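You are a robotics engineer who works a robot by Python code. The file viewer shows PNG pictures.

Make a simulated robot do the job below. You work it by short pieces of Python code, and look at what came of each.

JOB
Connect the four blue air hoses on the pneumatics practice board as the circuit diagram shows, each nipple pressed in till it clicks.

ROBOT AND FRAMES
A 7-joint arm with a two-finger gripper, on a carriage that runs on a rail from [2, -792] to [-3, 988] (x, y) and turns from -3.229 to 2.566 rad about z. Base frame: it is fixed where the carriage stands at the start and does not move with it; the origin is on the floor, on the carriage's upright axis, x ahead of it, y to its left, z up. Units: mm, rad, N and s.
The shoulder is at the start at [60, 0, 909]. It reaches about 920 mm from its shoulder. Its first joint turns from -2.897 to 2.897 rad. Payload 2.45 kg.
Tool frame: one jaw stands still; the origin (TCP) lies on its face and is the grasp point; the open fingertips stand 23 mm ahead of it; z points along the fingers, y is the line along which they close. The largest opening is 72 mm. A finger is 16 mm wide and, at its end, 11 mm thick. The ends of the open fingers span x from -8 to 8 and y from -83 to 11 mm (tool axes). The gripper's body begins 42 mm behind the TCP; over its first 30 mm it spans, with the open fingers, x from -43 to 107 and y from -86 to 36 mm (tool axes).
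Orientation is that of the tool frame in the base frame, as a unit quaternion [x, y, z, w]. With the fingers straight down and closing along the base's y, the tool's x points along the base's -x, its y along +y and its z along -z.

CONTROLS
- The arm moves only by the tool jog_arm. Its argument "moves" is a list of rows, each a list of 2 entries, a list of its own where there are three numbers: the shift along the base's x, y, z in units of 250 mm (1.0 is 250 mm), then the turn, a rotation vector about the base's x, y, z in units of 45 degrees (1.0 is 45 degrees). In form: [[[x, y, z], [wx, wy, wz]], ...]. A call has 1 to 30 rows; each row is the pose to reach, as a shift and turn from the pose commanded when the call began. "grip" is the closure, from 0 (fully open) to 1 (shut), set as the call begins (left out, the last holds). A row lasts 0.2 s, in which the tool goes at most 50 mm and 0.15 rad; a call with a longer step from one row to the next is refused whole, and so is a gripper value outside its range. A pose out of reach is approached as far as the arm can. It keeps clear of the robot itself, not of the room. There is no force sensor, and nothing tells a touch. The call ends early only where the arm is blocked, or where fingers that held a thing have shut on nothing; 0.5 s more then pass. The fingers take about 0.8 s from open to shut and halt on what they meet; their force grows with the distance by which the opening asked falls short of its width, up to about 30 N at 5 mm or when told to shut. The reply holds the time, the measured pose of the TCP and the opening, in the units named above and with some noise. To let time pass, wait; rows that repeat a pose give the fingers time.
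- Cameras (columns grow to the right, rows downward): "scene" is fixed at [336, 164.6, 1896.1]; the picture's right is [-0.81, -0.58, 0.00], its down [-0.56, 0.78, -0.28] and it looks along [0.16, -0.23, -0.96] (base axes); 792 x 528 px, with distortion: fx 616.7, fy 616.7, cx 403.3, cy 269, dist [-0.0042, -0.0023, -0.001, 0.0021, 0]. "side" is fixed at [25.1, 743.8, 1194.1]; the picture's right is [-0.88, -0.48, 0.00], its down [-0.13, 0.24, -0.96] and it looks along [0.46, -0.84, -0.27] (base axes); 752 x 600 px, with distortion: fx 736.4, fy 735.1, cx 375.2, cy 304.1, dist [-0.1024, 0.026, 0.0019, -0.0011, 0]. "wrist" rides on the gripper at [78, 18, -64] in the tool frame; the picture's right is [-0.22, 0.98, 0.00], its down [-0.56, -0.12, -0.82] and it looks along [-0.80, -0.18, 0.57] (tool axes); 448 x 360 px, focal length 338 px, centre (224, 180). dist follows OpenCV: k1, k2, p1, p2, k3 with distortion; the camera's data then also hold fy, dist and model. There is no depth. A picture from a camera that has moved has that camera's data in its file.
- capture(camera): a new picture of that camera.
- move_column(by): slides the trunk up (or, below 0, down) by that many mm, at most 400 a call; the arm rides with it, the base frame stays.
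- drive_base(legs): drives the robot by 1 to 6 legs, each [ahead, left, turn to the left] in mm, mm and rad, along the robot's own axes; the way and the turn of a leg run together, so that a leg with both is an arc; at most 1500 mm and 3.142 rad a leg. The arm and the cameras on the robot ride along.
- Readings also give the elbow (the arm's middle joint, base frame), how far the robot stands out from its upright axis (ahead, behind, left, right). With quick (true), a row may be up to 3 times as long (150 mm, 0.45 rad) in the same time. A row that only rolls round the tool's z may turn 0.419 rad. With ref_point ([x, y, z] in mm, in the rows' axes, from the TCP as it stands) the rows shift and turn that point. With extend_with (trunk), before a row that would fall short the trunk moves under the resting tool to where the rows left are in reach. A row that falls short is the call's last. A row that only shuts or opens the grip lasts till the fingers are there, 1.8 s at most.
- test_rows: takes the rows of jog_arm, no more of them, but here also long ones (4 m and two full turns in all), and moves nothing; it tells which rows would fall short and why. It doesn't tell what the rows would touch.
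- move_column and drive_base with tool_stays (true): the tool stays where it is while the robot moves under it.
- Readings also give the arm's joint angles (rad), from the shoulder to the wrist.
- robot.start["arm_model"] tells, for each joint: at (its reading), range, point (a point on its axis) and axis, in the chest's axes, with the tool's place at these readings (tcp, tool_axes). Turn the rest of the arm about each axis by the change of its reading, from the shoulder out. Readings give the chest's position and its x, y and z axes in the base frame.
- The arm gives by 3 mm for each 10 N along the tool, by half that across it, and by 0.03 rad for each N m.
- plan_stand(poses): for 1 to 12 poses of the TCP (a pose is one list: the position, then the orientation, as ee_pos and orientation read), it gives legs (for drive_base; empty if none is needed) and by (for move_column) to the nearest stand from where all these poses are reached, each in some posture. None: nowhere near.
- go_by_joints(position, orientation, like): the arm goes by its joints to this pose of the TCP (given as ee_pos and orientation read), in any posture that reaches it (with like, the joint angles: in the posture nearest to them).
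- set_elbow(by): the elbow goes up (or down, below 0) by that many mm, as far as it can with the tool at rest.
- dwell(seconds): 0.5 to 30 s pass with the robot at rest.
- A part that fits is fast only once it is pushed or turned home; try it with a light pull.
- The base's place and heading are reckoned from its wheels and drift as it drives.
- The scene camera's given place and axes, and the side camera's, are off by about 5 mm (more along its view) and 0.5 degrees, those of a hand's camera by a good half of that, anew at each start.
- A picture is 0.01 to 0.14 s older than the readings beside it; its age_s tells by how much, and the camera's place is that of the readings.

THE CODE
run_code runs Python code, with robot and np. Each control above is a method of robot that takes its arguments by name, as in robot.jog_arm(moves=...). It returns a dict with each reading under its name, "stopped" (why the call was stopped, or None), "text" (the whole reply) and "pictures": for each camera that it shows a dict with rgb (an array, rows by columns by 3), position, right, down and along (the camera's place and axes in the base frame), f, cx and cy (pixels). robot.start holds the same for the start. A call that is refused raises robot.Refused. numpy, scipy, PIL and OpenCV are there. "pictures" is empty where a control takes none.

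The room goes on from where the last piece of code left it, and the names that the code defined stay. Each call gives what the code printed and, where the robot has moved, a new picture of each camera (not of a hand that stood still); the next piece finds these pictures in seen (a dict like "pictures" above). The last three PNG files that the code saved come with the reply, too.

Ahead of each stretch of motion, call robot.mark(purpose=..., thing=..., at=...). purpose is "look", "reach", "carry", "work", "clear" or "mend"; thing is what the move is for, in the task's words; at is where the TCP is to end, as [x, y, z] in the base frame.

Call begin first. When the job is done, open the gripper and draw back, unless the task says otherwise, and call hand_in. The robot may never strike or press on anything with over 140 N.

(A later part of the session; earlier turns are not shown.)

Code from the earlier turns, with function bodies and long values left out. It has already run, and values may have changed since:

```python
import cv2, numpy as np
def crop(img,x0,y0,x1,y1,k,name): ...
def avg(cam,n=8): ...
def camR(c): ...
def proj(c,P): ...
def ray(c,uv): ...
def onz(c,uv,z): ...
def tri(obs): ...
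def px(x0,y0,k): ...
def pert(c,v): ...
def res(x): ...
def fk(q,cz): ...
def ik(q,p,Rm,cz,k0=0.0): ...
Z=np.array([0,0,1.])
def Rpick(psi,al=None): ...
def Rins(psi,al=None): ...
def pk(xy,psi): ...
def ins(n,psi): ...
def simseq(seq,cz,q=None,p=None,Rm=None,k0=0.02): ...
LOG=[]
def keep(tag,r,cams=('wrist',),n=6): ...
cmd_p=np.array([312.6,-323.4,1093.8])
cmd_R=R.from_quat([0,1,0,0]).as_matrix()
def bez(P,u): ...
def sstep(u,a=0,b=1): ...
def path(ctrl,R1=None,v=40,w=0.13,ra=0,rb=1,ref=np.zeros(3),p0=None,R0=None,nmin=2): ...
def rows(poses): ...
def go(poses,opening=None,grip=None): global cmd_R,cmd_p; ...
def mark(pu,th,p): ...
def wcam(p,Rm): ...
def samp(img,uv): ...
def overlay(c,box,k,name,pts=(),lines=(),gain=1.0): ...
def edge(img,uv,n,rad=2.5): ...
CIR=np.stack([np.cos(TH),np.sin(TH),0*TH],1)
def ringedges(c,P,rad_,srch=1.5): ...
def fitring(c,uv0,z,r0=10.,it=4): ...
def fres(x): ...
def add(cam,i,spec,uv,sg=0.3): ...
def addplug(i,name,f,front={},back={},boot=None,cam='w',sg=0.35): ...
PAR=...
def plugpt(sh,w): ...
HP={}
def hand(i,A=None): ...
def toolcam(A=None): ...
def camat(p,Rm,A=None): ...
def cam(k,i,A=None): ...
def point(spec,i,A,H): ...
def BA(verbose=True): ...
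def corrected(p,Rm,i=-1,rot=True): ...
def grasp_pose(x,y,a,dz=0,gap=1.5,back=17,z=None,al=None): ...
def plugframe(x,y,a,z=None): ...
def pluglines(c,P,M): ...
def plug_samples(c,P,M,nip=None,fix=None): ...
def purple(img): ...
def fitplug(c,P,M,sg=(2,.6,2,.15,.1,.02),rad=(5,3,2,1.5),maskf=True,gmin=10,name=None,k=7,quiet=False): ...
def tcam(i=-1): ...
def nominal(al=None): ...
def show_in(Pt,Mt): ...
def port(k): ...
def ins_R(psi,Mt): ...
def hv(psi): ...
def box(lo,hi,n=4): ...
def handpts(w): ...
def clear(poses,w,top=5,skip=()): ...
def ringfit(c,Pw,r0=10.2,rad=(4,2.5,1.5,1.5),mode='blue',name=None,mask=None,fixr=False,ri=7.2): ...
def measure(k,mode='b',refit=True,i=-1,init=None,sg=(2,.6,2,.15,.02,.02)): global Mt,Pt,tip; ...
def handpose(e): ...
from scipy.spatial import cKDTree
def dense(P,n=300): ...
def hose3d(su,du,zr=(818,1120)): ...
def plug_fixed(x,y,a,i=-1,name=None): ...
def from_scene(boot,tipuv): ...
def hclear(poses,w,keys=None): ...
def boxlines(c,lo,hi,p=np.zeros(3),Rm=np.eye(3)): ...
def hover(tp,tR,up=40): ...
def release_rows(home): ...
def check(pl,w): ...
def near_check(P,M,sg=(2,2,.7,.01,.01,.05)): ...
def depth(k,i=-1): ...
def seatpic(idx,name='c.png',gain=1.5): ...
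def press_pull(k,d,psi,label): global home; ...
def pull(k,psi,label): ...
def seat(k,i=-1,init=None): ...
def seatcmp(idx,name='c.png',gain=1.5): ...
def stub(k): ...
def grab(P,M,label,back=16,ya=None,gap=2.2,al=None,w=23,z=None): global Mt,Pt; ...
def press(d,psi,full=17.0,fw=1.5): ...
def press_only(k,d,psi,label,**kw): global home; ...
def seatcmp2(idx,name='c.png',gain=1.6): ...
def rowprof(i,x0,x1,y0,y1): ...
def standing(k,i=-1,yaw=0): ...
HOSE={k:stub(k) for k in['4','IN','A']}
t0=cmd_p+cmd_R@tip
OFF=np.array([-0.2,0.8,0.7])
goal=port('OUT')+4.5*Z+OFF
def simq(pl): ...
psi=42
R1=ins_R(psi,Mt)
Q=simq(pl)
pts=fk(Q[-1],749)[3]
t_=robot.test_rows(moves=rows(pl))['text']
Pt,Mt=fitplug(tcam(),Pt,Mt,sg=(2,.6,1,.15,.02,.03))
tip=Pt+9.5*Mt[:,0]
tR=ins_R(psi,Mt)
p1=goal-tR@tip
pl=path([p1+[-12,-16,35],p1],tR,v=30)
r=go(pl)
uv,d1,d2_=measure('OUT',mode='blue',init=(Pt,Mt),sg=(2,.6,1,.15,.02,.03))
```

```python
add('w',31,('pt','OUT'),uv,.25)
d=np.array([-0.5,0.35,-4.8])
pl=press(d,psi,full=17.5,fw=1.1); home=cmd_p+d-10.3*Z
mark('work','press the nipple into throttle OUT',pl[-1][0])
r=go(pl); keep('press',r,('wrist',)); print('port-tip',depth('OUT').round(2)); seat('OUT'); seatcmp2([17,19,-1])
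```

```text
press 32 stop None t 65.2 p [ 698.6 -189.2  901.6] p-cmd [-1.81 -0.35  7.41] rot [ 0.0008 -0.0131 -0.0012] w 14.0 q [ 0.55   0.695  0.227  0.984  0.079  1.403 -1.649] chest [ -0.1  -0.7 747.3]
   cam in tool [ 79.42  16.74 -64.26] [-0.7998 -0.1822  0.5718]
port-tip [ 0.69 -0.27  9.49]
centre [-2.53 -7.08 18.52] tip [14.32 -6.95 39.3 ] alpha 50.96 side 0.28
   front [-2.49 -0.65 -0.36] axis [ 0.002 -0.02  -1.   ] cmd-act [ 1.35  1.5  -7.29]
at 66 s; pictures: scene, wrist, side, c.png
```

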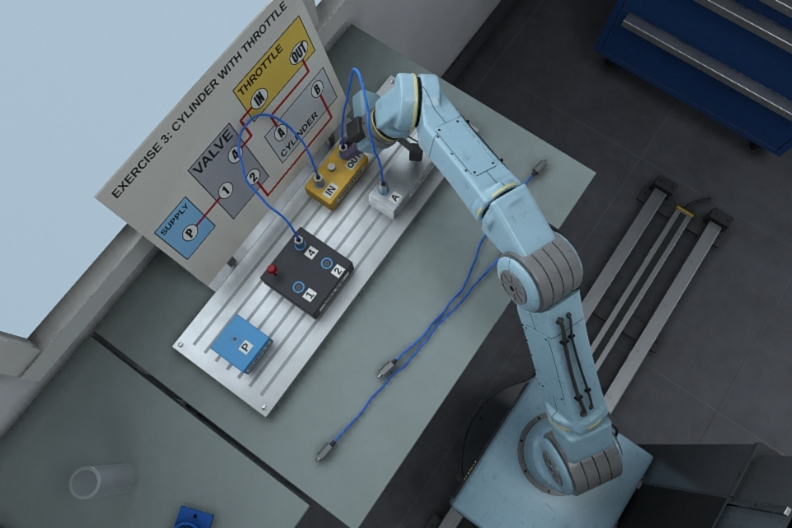

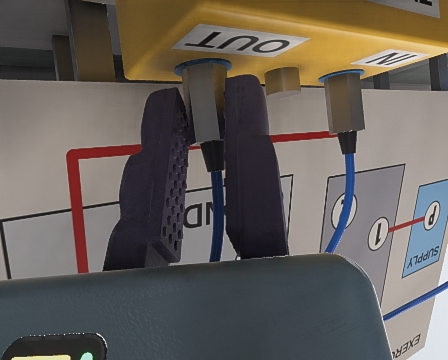

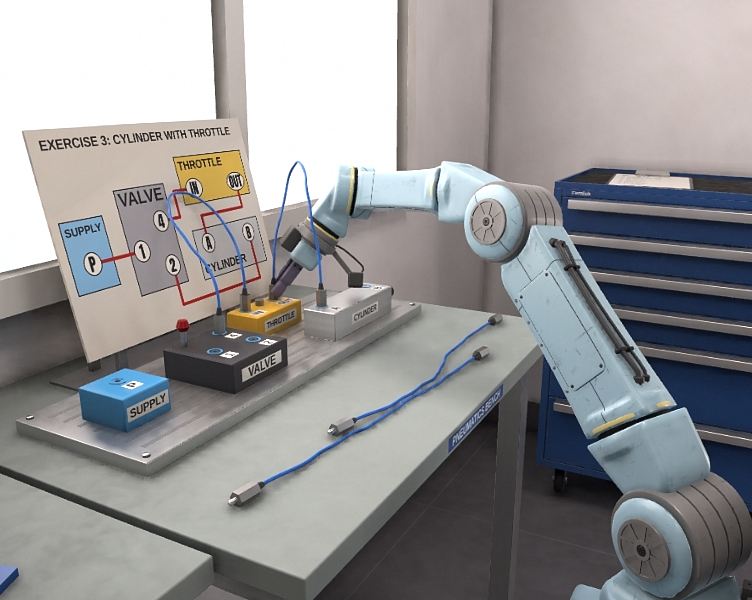

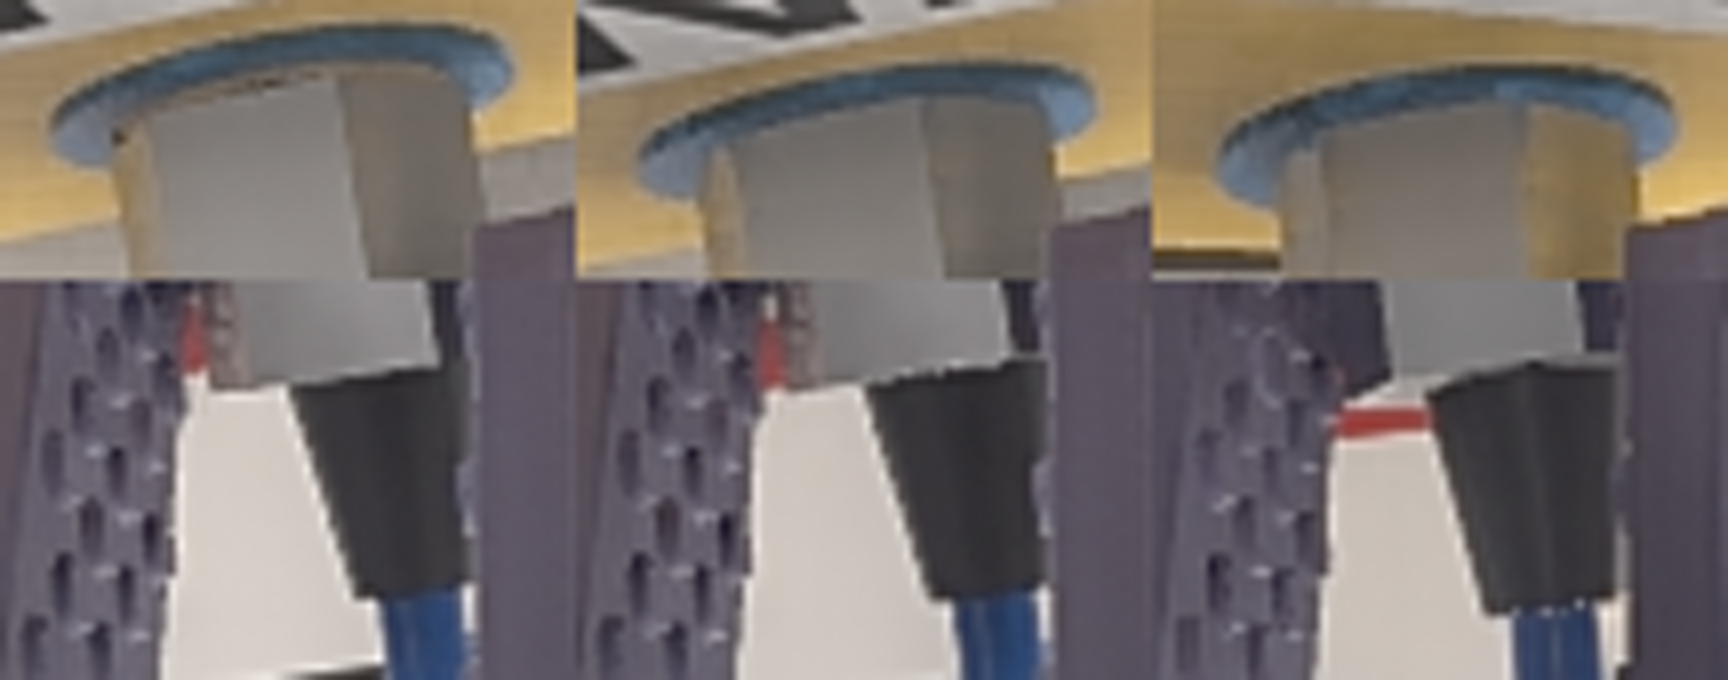

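```python
pull('OUT',psi,'throttle OUT'); seatcmp2([19,-2,-1])
crop(LOG[-1]['scene']['rgb'],290,50,460,220,6,'a.png')
crop(LOG[-1]['side']['rgb'],220,140,400,320,6,'b.png')
```

```text
pull 33 stop None t 66.5 p [ 701.  -190.7  902.1] p-cmd [ 2.   -0.57 -1.99] rot [ 0.001   0.0005 -0.0036] w 14.0 q [ 0.545  0.702  0.223  0.963  0.059  1.433 -1.646] chest [  0.5  -0.8 747. ]
   cam in tool [ 79.65  17.49 -64.61] [-0.7991 -0.1779  0.5744]
port-tip [0.08 0.49 9.05]
at 66 s; pictures: scene, wrist, side, c.png, a.png, b.png
```

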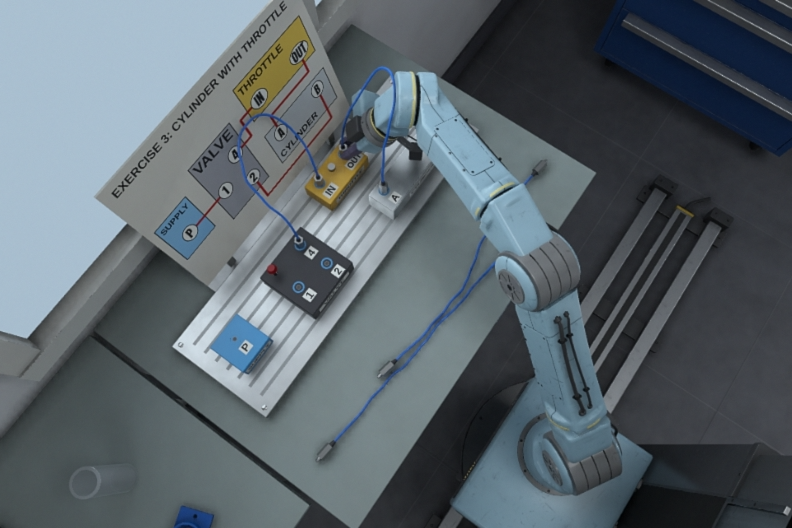

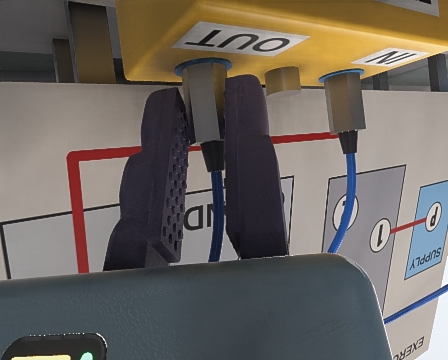

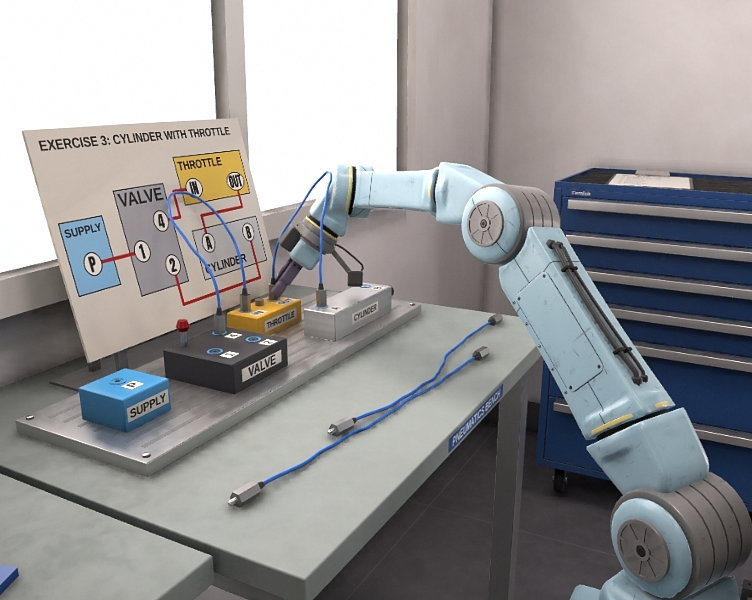

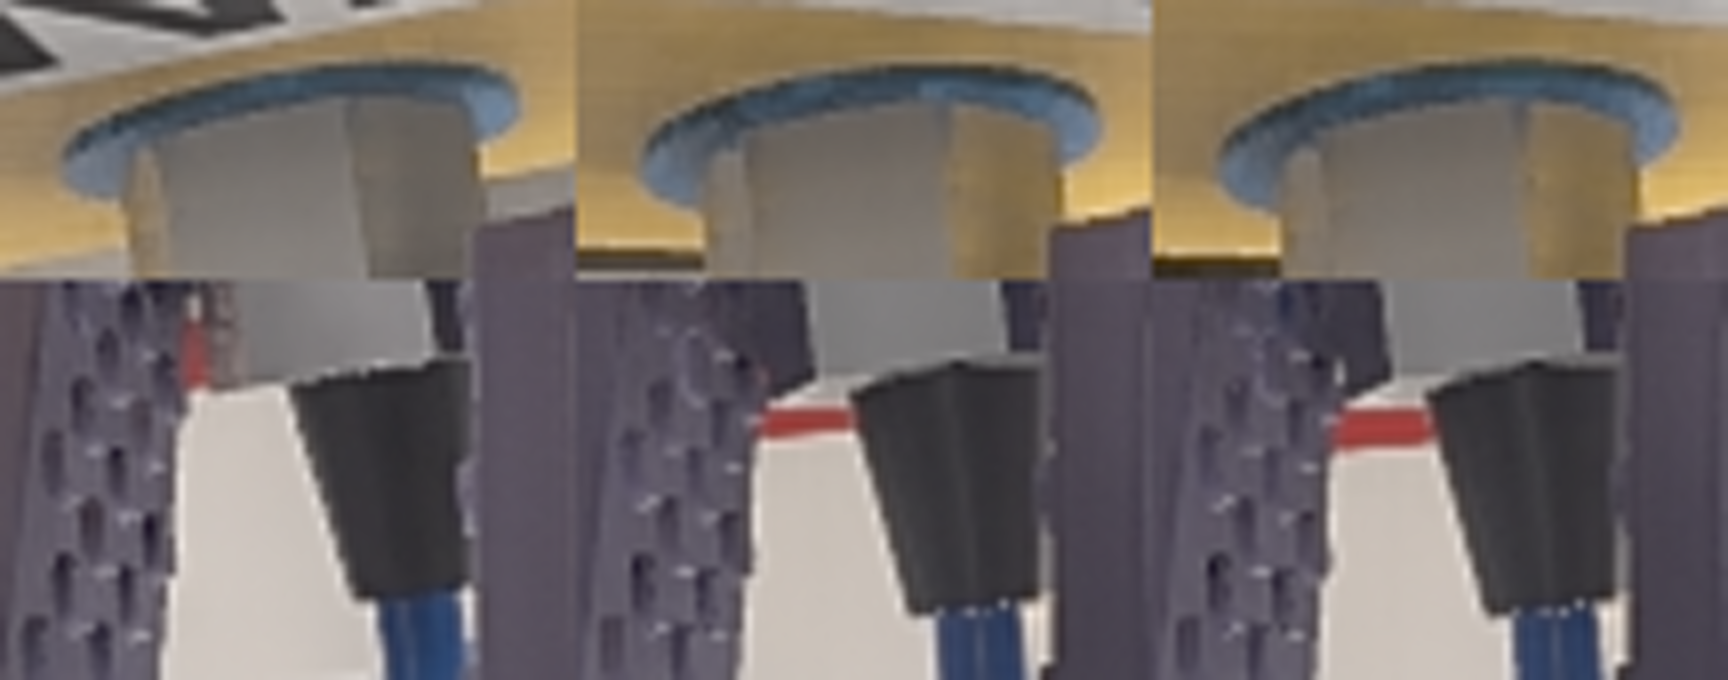

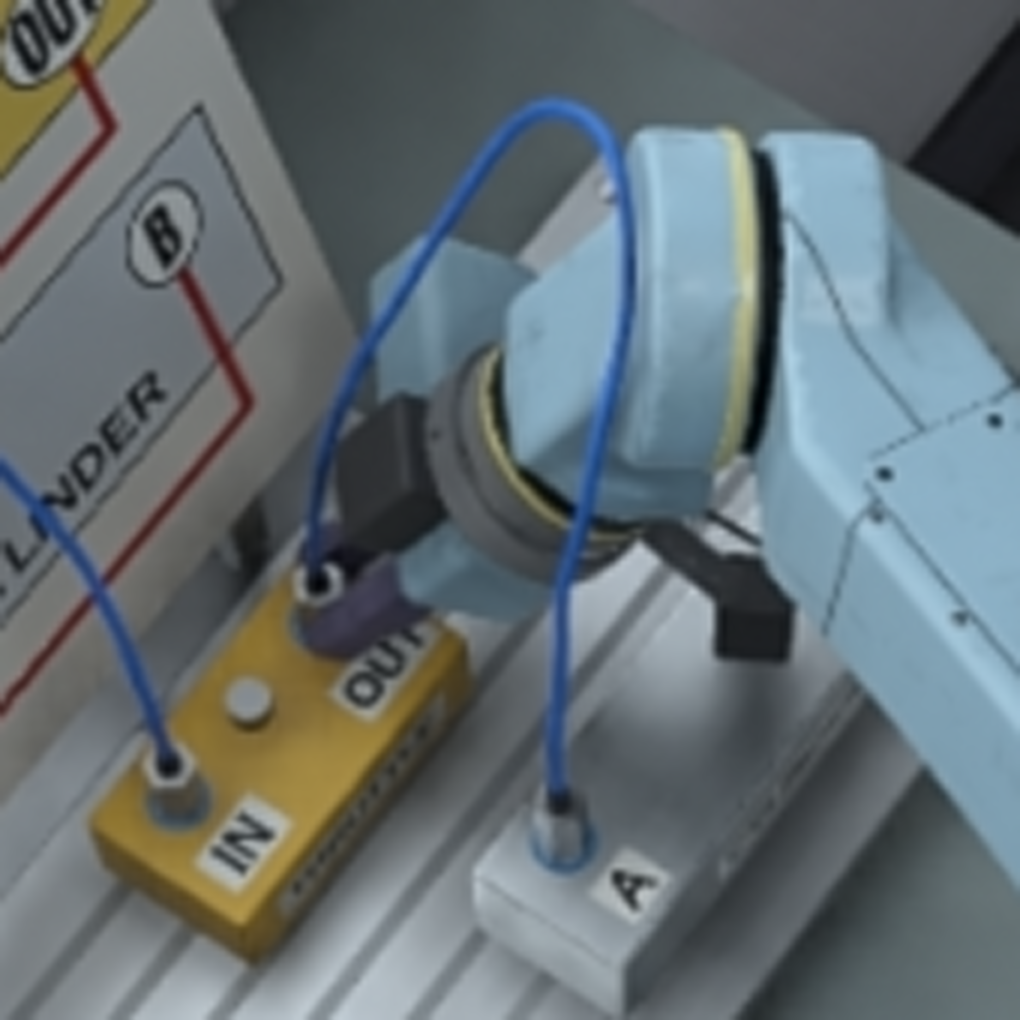

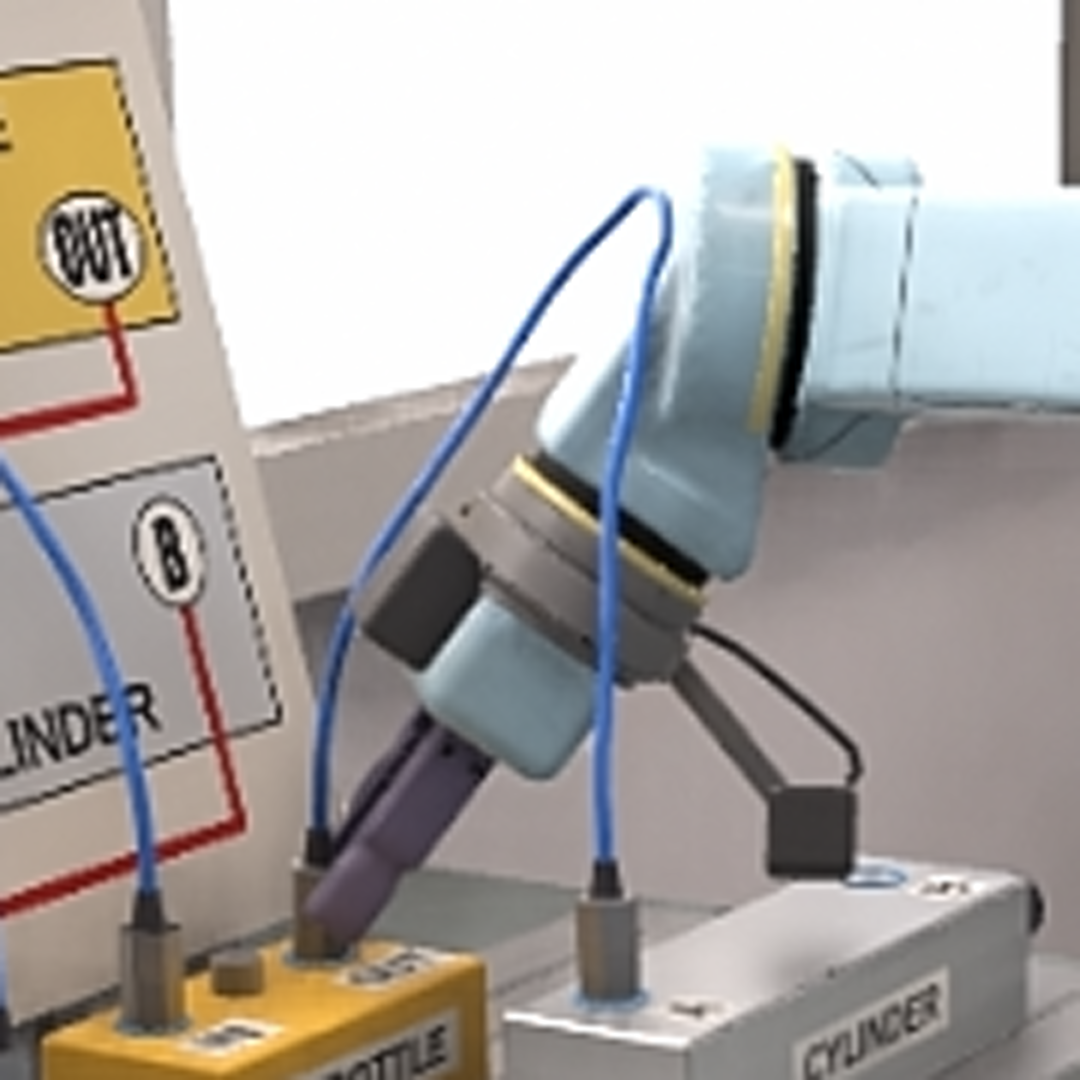

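```python
pg=plug_fixed(*PAR[('plug','h4R')],i=30); print(pg,PAR[('plug','h4R')]); pg=(pg+PAR[('plug','h4R')])/2
tp,tR=grasp_pose(*pg,gap=2.2)
pre=hover(tp,tR)+OFF; rl=release_rows(home); p0=rl[-1][0]
pl=path([p0-150*hv(psi+8)+50*Z,np.array([430,-340,1000.]),pre+[15,-25,70],pre],tR,p0=p0,ra=.33,rb=.95,v=36)
print([p.round().tolist() for p,_ in pl])
assert check(rl+pl,24)>4
k=6
mark('clear','let go of the nipple in throttle OUT',pl[k-1][0])
r=go(rl+pl[:k],opening=23.5); rest=pl[k:]; e=keep('out',r,('wrist','side','scene'))
```

```text
fit [-1.554  0.169  0.     0.    -0.    -0.003] sd [0.173 0.197 0.01  0.001 0.001 0.017] n 90 med 0.17 {'B180': -0.26, 'F0': -0.25, 'N': 0.25, 'L180': -0.1, 'F60': 0.19, 'L0': 0.12, 'B120': -0.09, 'F120': -0.25, 'L60': -0.21, 'B60': -0.01, 'B0': -0.45, 'L120': -0.03, 'B300': -0.06, 'T': -0.6, 'B240': -0.2}
[ 371.92688693 -235.45104128   -1.69886889] [ 371.61934611 -236.97850033   -1.69570753]
[[679.0, -205.0, 921.0], [658.0, -225.0, 931.0], [631.0, -246.0, 941.0], [602.0, -264.0, 950.0], [570.0, -277.0, 958.0], [537.0, -286.0, 964.0], [506.0, -289.0, 967.0], [484.0, -288.0, 968.0], [466.0, -285.0, 967.0], [450.0, -280.0, 965.0], [436.0, -275.0, 962.0], [424.0, -269.0, 959.0], [412.0, -262.0, 954.0], [402.0, -254.0, 949.0], [392.0, -246.0, 942.0], [383.0, -237.0, 935.0], [375.0, -227.0, 925.0], [366.0, -216.0, 912.0], [360.0, -205.0, 897.0], [356.0, -199.0, 883.0]]
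24 every row is in reach
clearance [(('fix', 'throttle'), (7.6, 1)), (('mov', 'throttle'), (8.0, 1)), (('cam', 'cyl'), (8.6, 1)), (('fix', 'knob'), (11.9, 1)), (('mov', 'card'), (29.6, 0))]
hose 4 [(168, 'fix'), (167, 'fix'), (167, 'fix'), (171, 'fix'), (181, 'fix'), (200, 'fix'), (224, 'fix'), (247, 'fix'), (269, 'fix'), (291, 'fix'), (310, 'fix'), (320, 'motor'), (322, 'motor'), (321, 'motor'), (318, 'motor'), (315, 'motor'), (309, 'motor'), (296, 'wrist'), (279, 'wrist'), (264, 'wrist'), (252, 'wrist'), (244, 'wrist'), (242, 'wrist'), (244, 'wrist')]
hose IN [(51, 'fix'), (51, 'fix'), (52, 'fix'), (59, 'fix'), (73, 'fix'), (100, 'fix'), (132, 'fix'), (164, 'fix'), (195, 'fix'), (226, 'fix'), (251, 'mov'), (266, 'mov'), (271, 'motor'), (275, 'motor'), (277, 'body'), (274, 'body'), (272, 'body'), (267, 'body'), (264, 'body'), (263, 'body'), (264, 'body'), (268, 'body'), (272, 'body'), (276, 'body')]
hose A [(36, 'wrist'), (35, 'wrist'), (33, 'wrist'), (32, 'wrist'), (37, 'wrist'), (47, 'body'), (60, 'fix'), (72, 'fix'), (92, 'fix'), (116, 'fix'), (140, 'fix'), (154, 'motor'), (156, 'motor'), (158, 'motor'), (160, 'motor'), (160, 'body'), (155, 'body'), (149, 'body'), (147, 'body'), (148, 'body'), (152, 'body'), (159, 'body'), (168, 'body'), (173, 'body')]
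out 34 stop None t 68.9 p [ 544.2 -278.6  952. ] p-cmd [  7.66   7.32 -12.28] rot [-0.0218  0.0382  0.0102] w 22.9 q [ 0.866  0.449  0.248  1.236  0.005  1.641 -1.963] chest [  1.2   0.2 748.8]
   cam in tool [ 77.55  17.72 -64.8 ] [-0.798  -0.1779  0.5758]
at 69 s; pictures: scene, wrist, side
```

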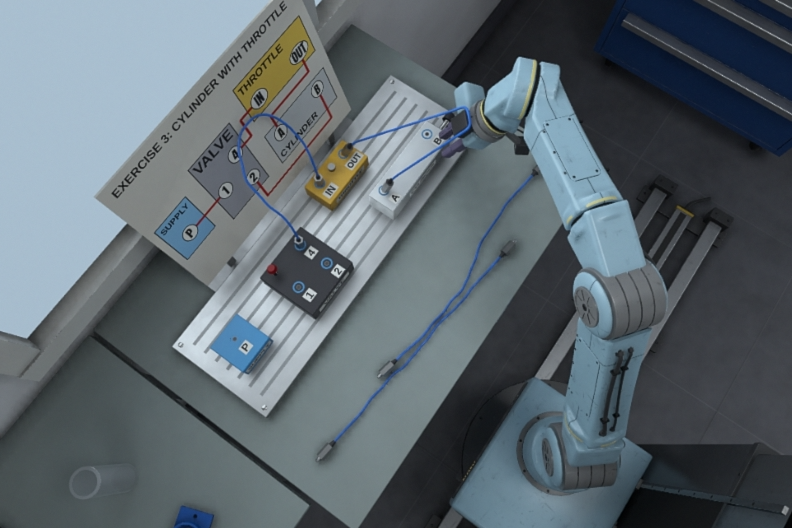

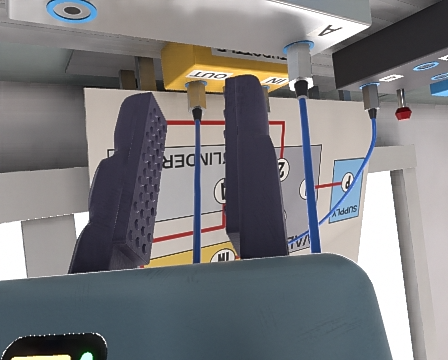

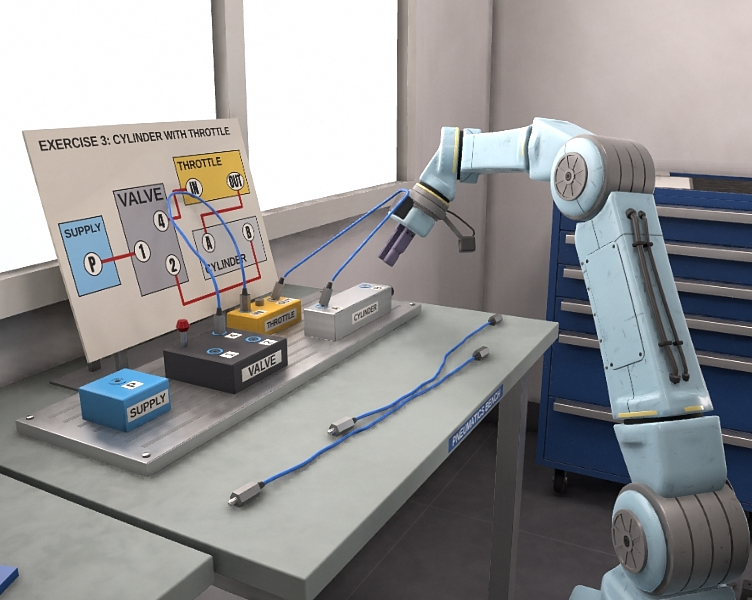

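```python
u=np.array([0.62,0.6,-0.5]); u/=np.linalg.norm(u)
p=cmd_p+38*u
pl=[(cmd_p+14*u,cmd_R),(cmd_p+28*u,cmd_R),(p,cmd_R)]
assert clear(pl,23)>10
mark('mend','slacken the hose OUT-A hooked on the gripper',p)
r=go(pl); e=keep('slack',r,('wrist','side','scene'))
crop(np.hstack([LOG[i]['scene']['rgb'][70:215,325:520] for i in(-2,-1)]),0,0,390,145,5,'a.png')
crop(np.hstack([LOG[i]['side']['rgb'][160:325,260:470] for i in(-2,-1)]),0,0,420,165,4.5,'b.png')
```

```text
clearance [(('mov', 'cyl'), (43.1, 2)), (('fix', 'cyl'), (43.5, 2)), (('mov', 'rod'), (69.3, 2)), (('fix', 'board'), (86.4, 2)), (('mov', 'board'), (86.9, 2))]
slack 35 stop None t 69.9 p [ 559.6 -266.2  944.4] p-cmd [-0.56 -3.15 -0.83] rot [0.0045 0.0001 0.0025] w 22.9 q [ 0.84   0.459  0.257  1.264  0.08   1.557 -1.929] chest [ -0.2  -0.8 749. ]
   cam in tool [ 77.4   17.25 -63.78] [-0.7986 -0.1797  0.5744]
at 71 s; pictures: scene, wrist, side, a.png, b.png
```

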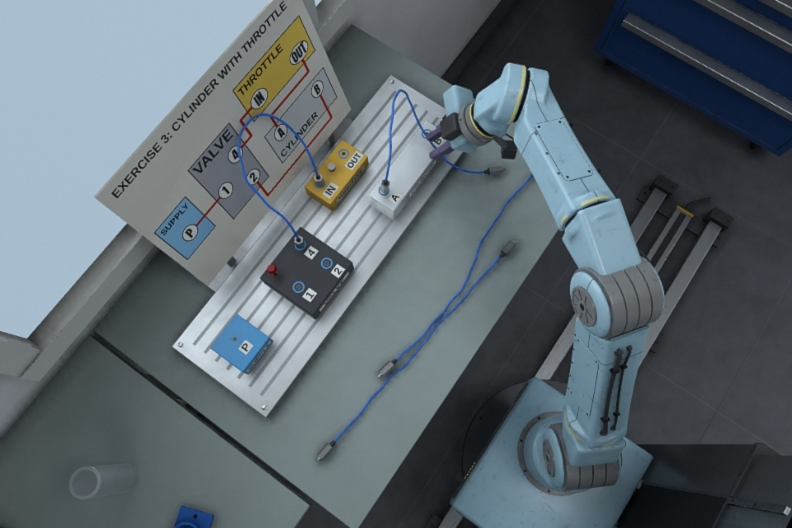

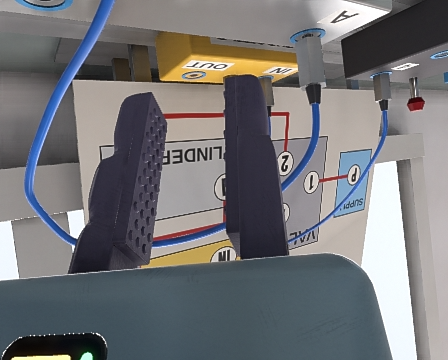

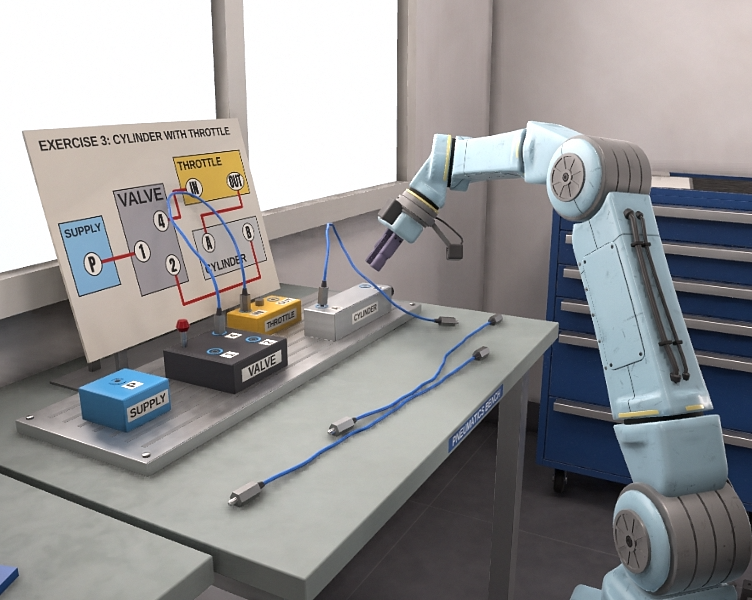

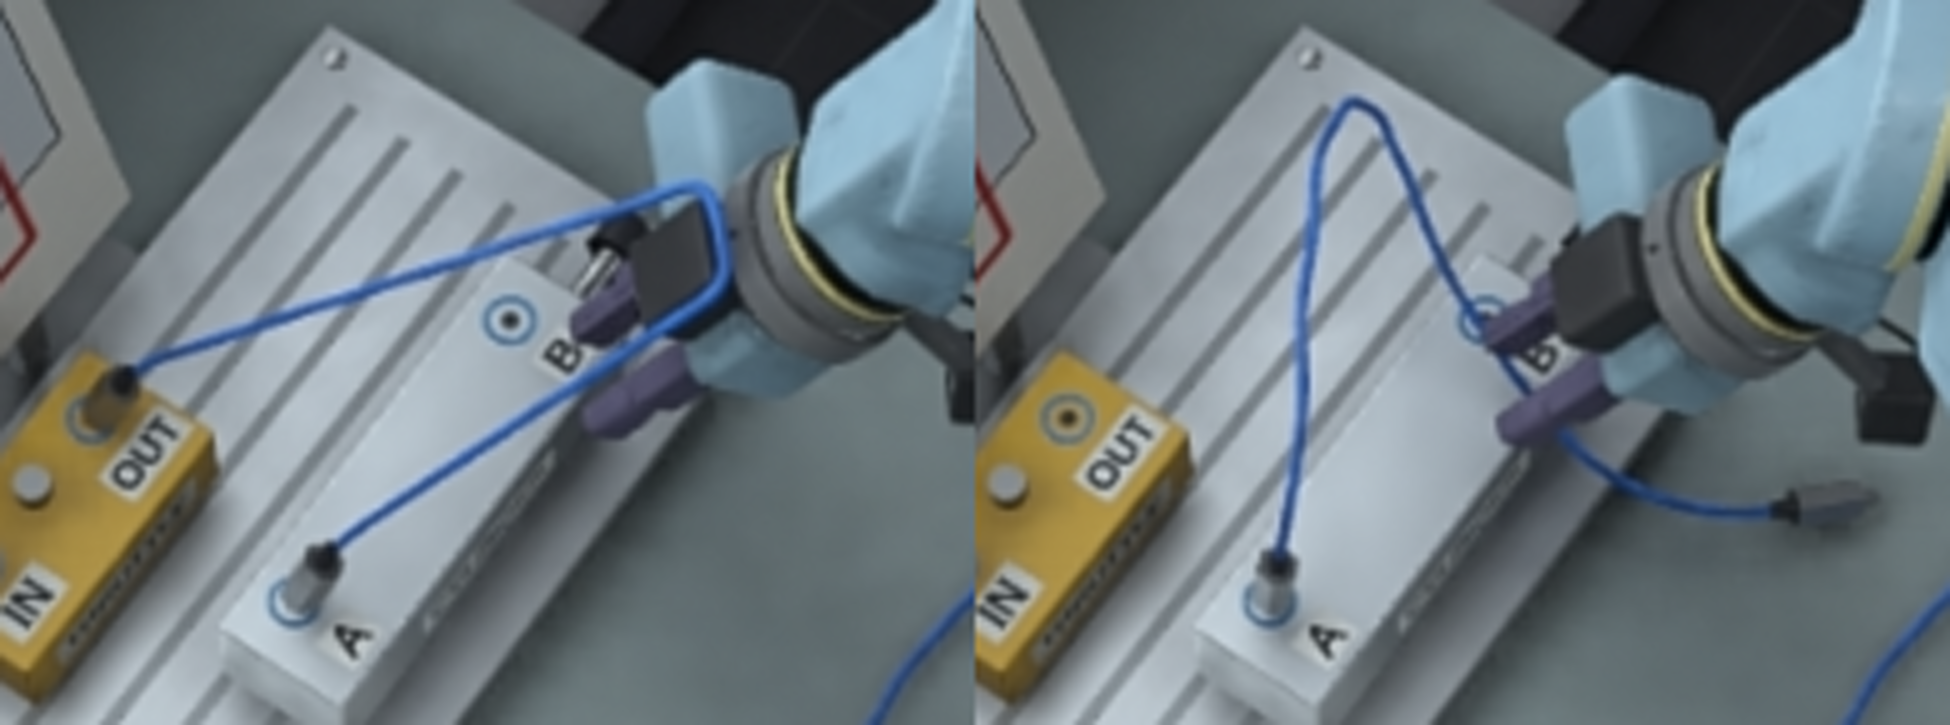

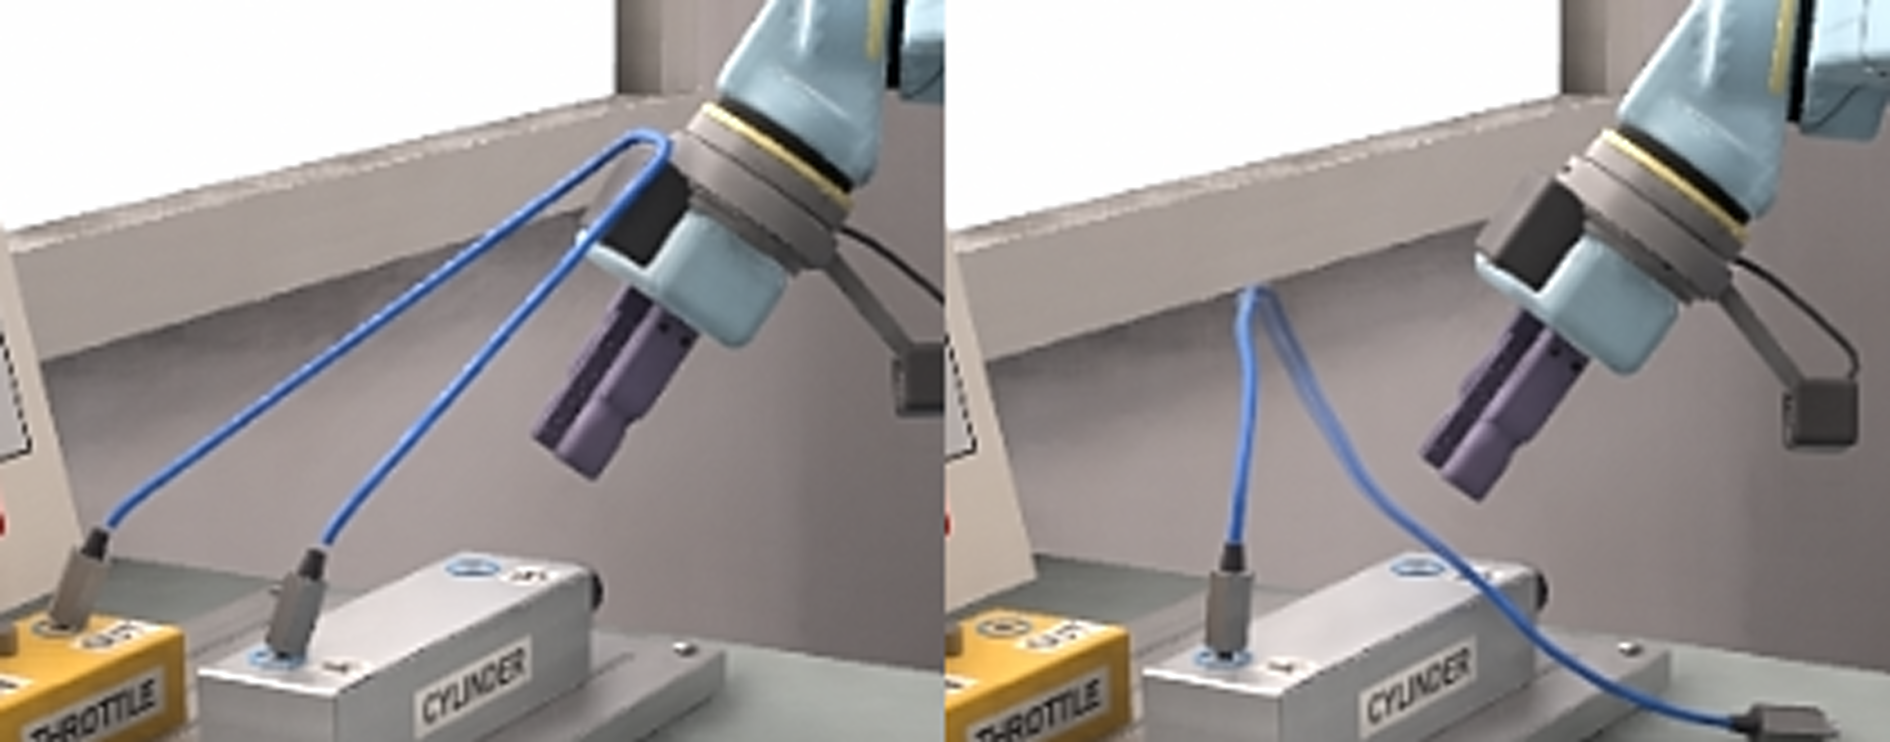

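```python
for k_ in ['wrist','side','scene']: LOG[-1][k_]=avg(k_,8)[0]
HP.clear()
crop(LOG[-1]['scene']['rgb'],225,80,515,260,6,'a.png')
crop(LOG[-1]['side']['rgb'],150,175,470,345,5.5,'b.png')
c=cam('w',len(LOG)-1); overlay(c,(260,10,370,125),10,'c.png',lines=[proj(c,port('A')+10.2*CIR)],gain=1.2)
```

```text
at 71 s; pictures: a.png, b.png, c.png
```

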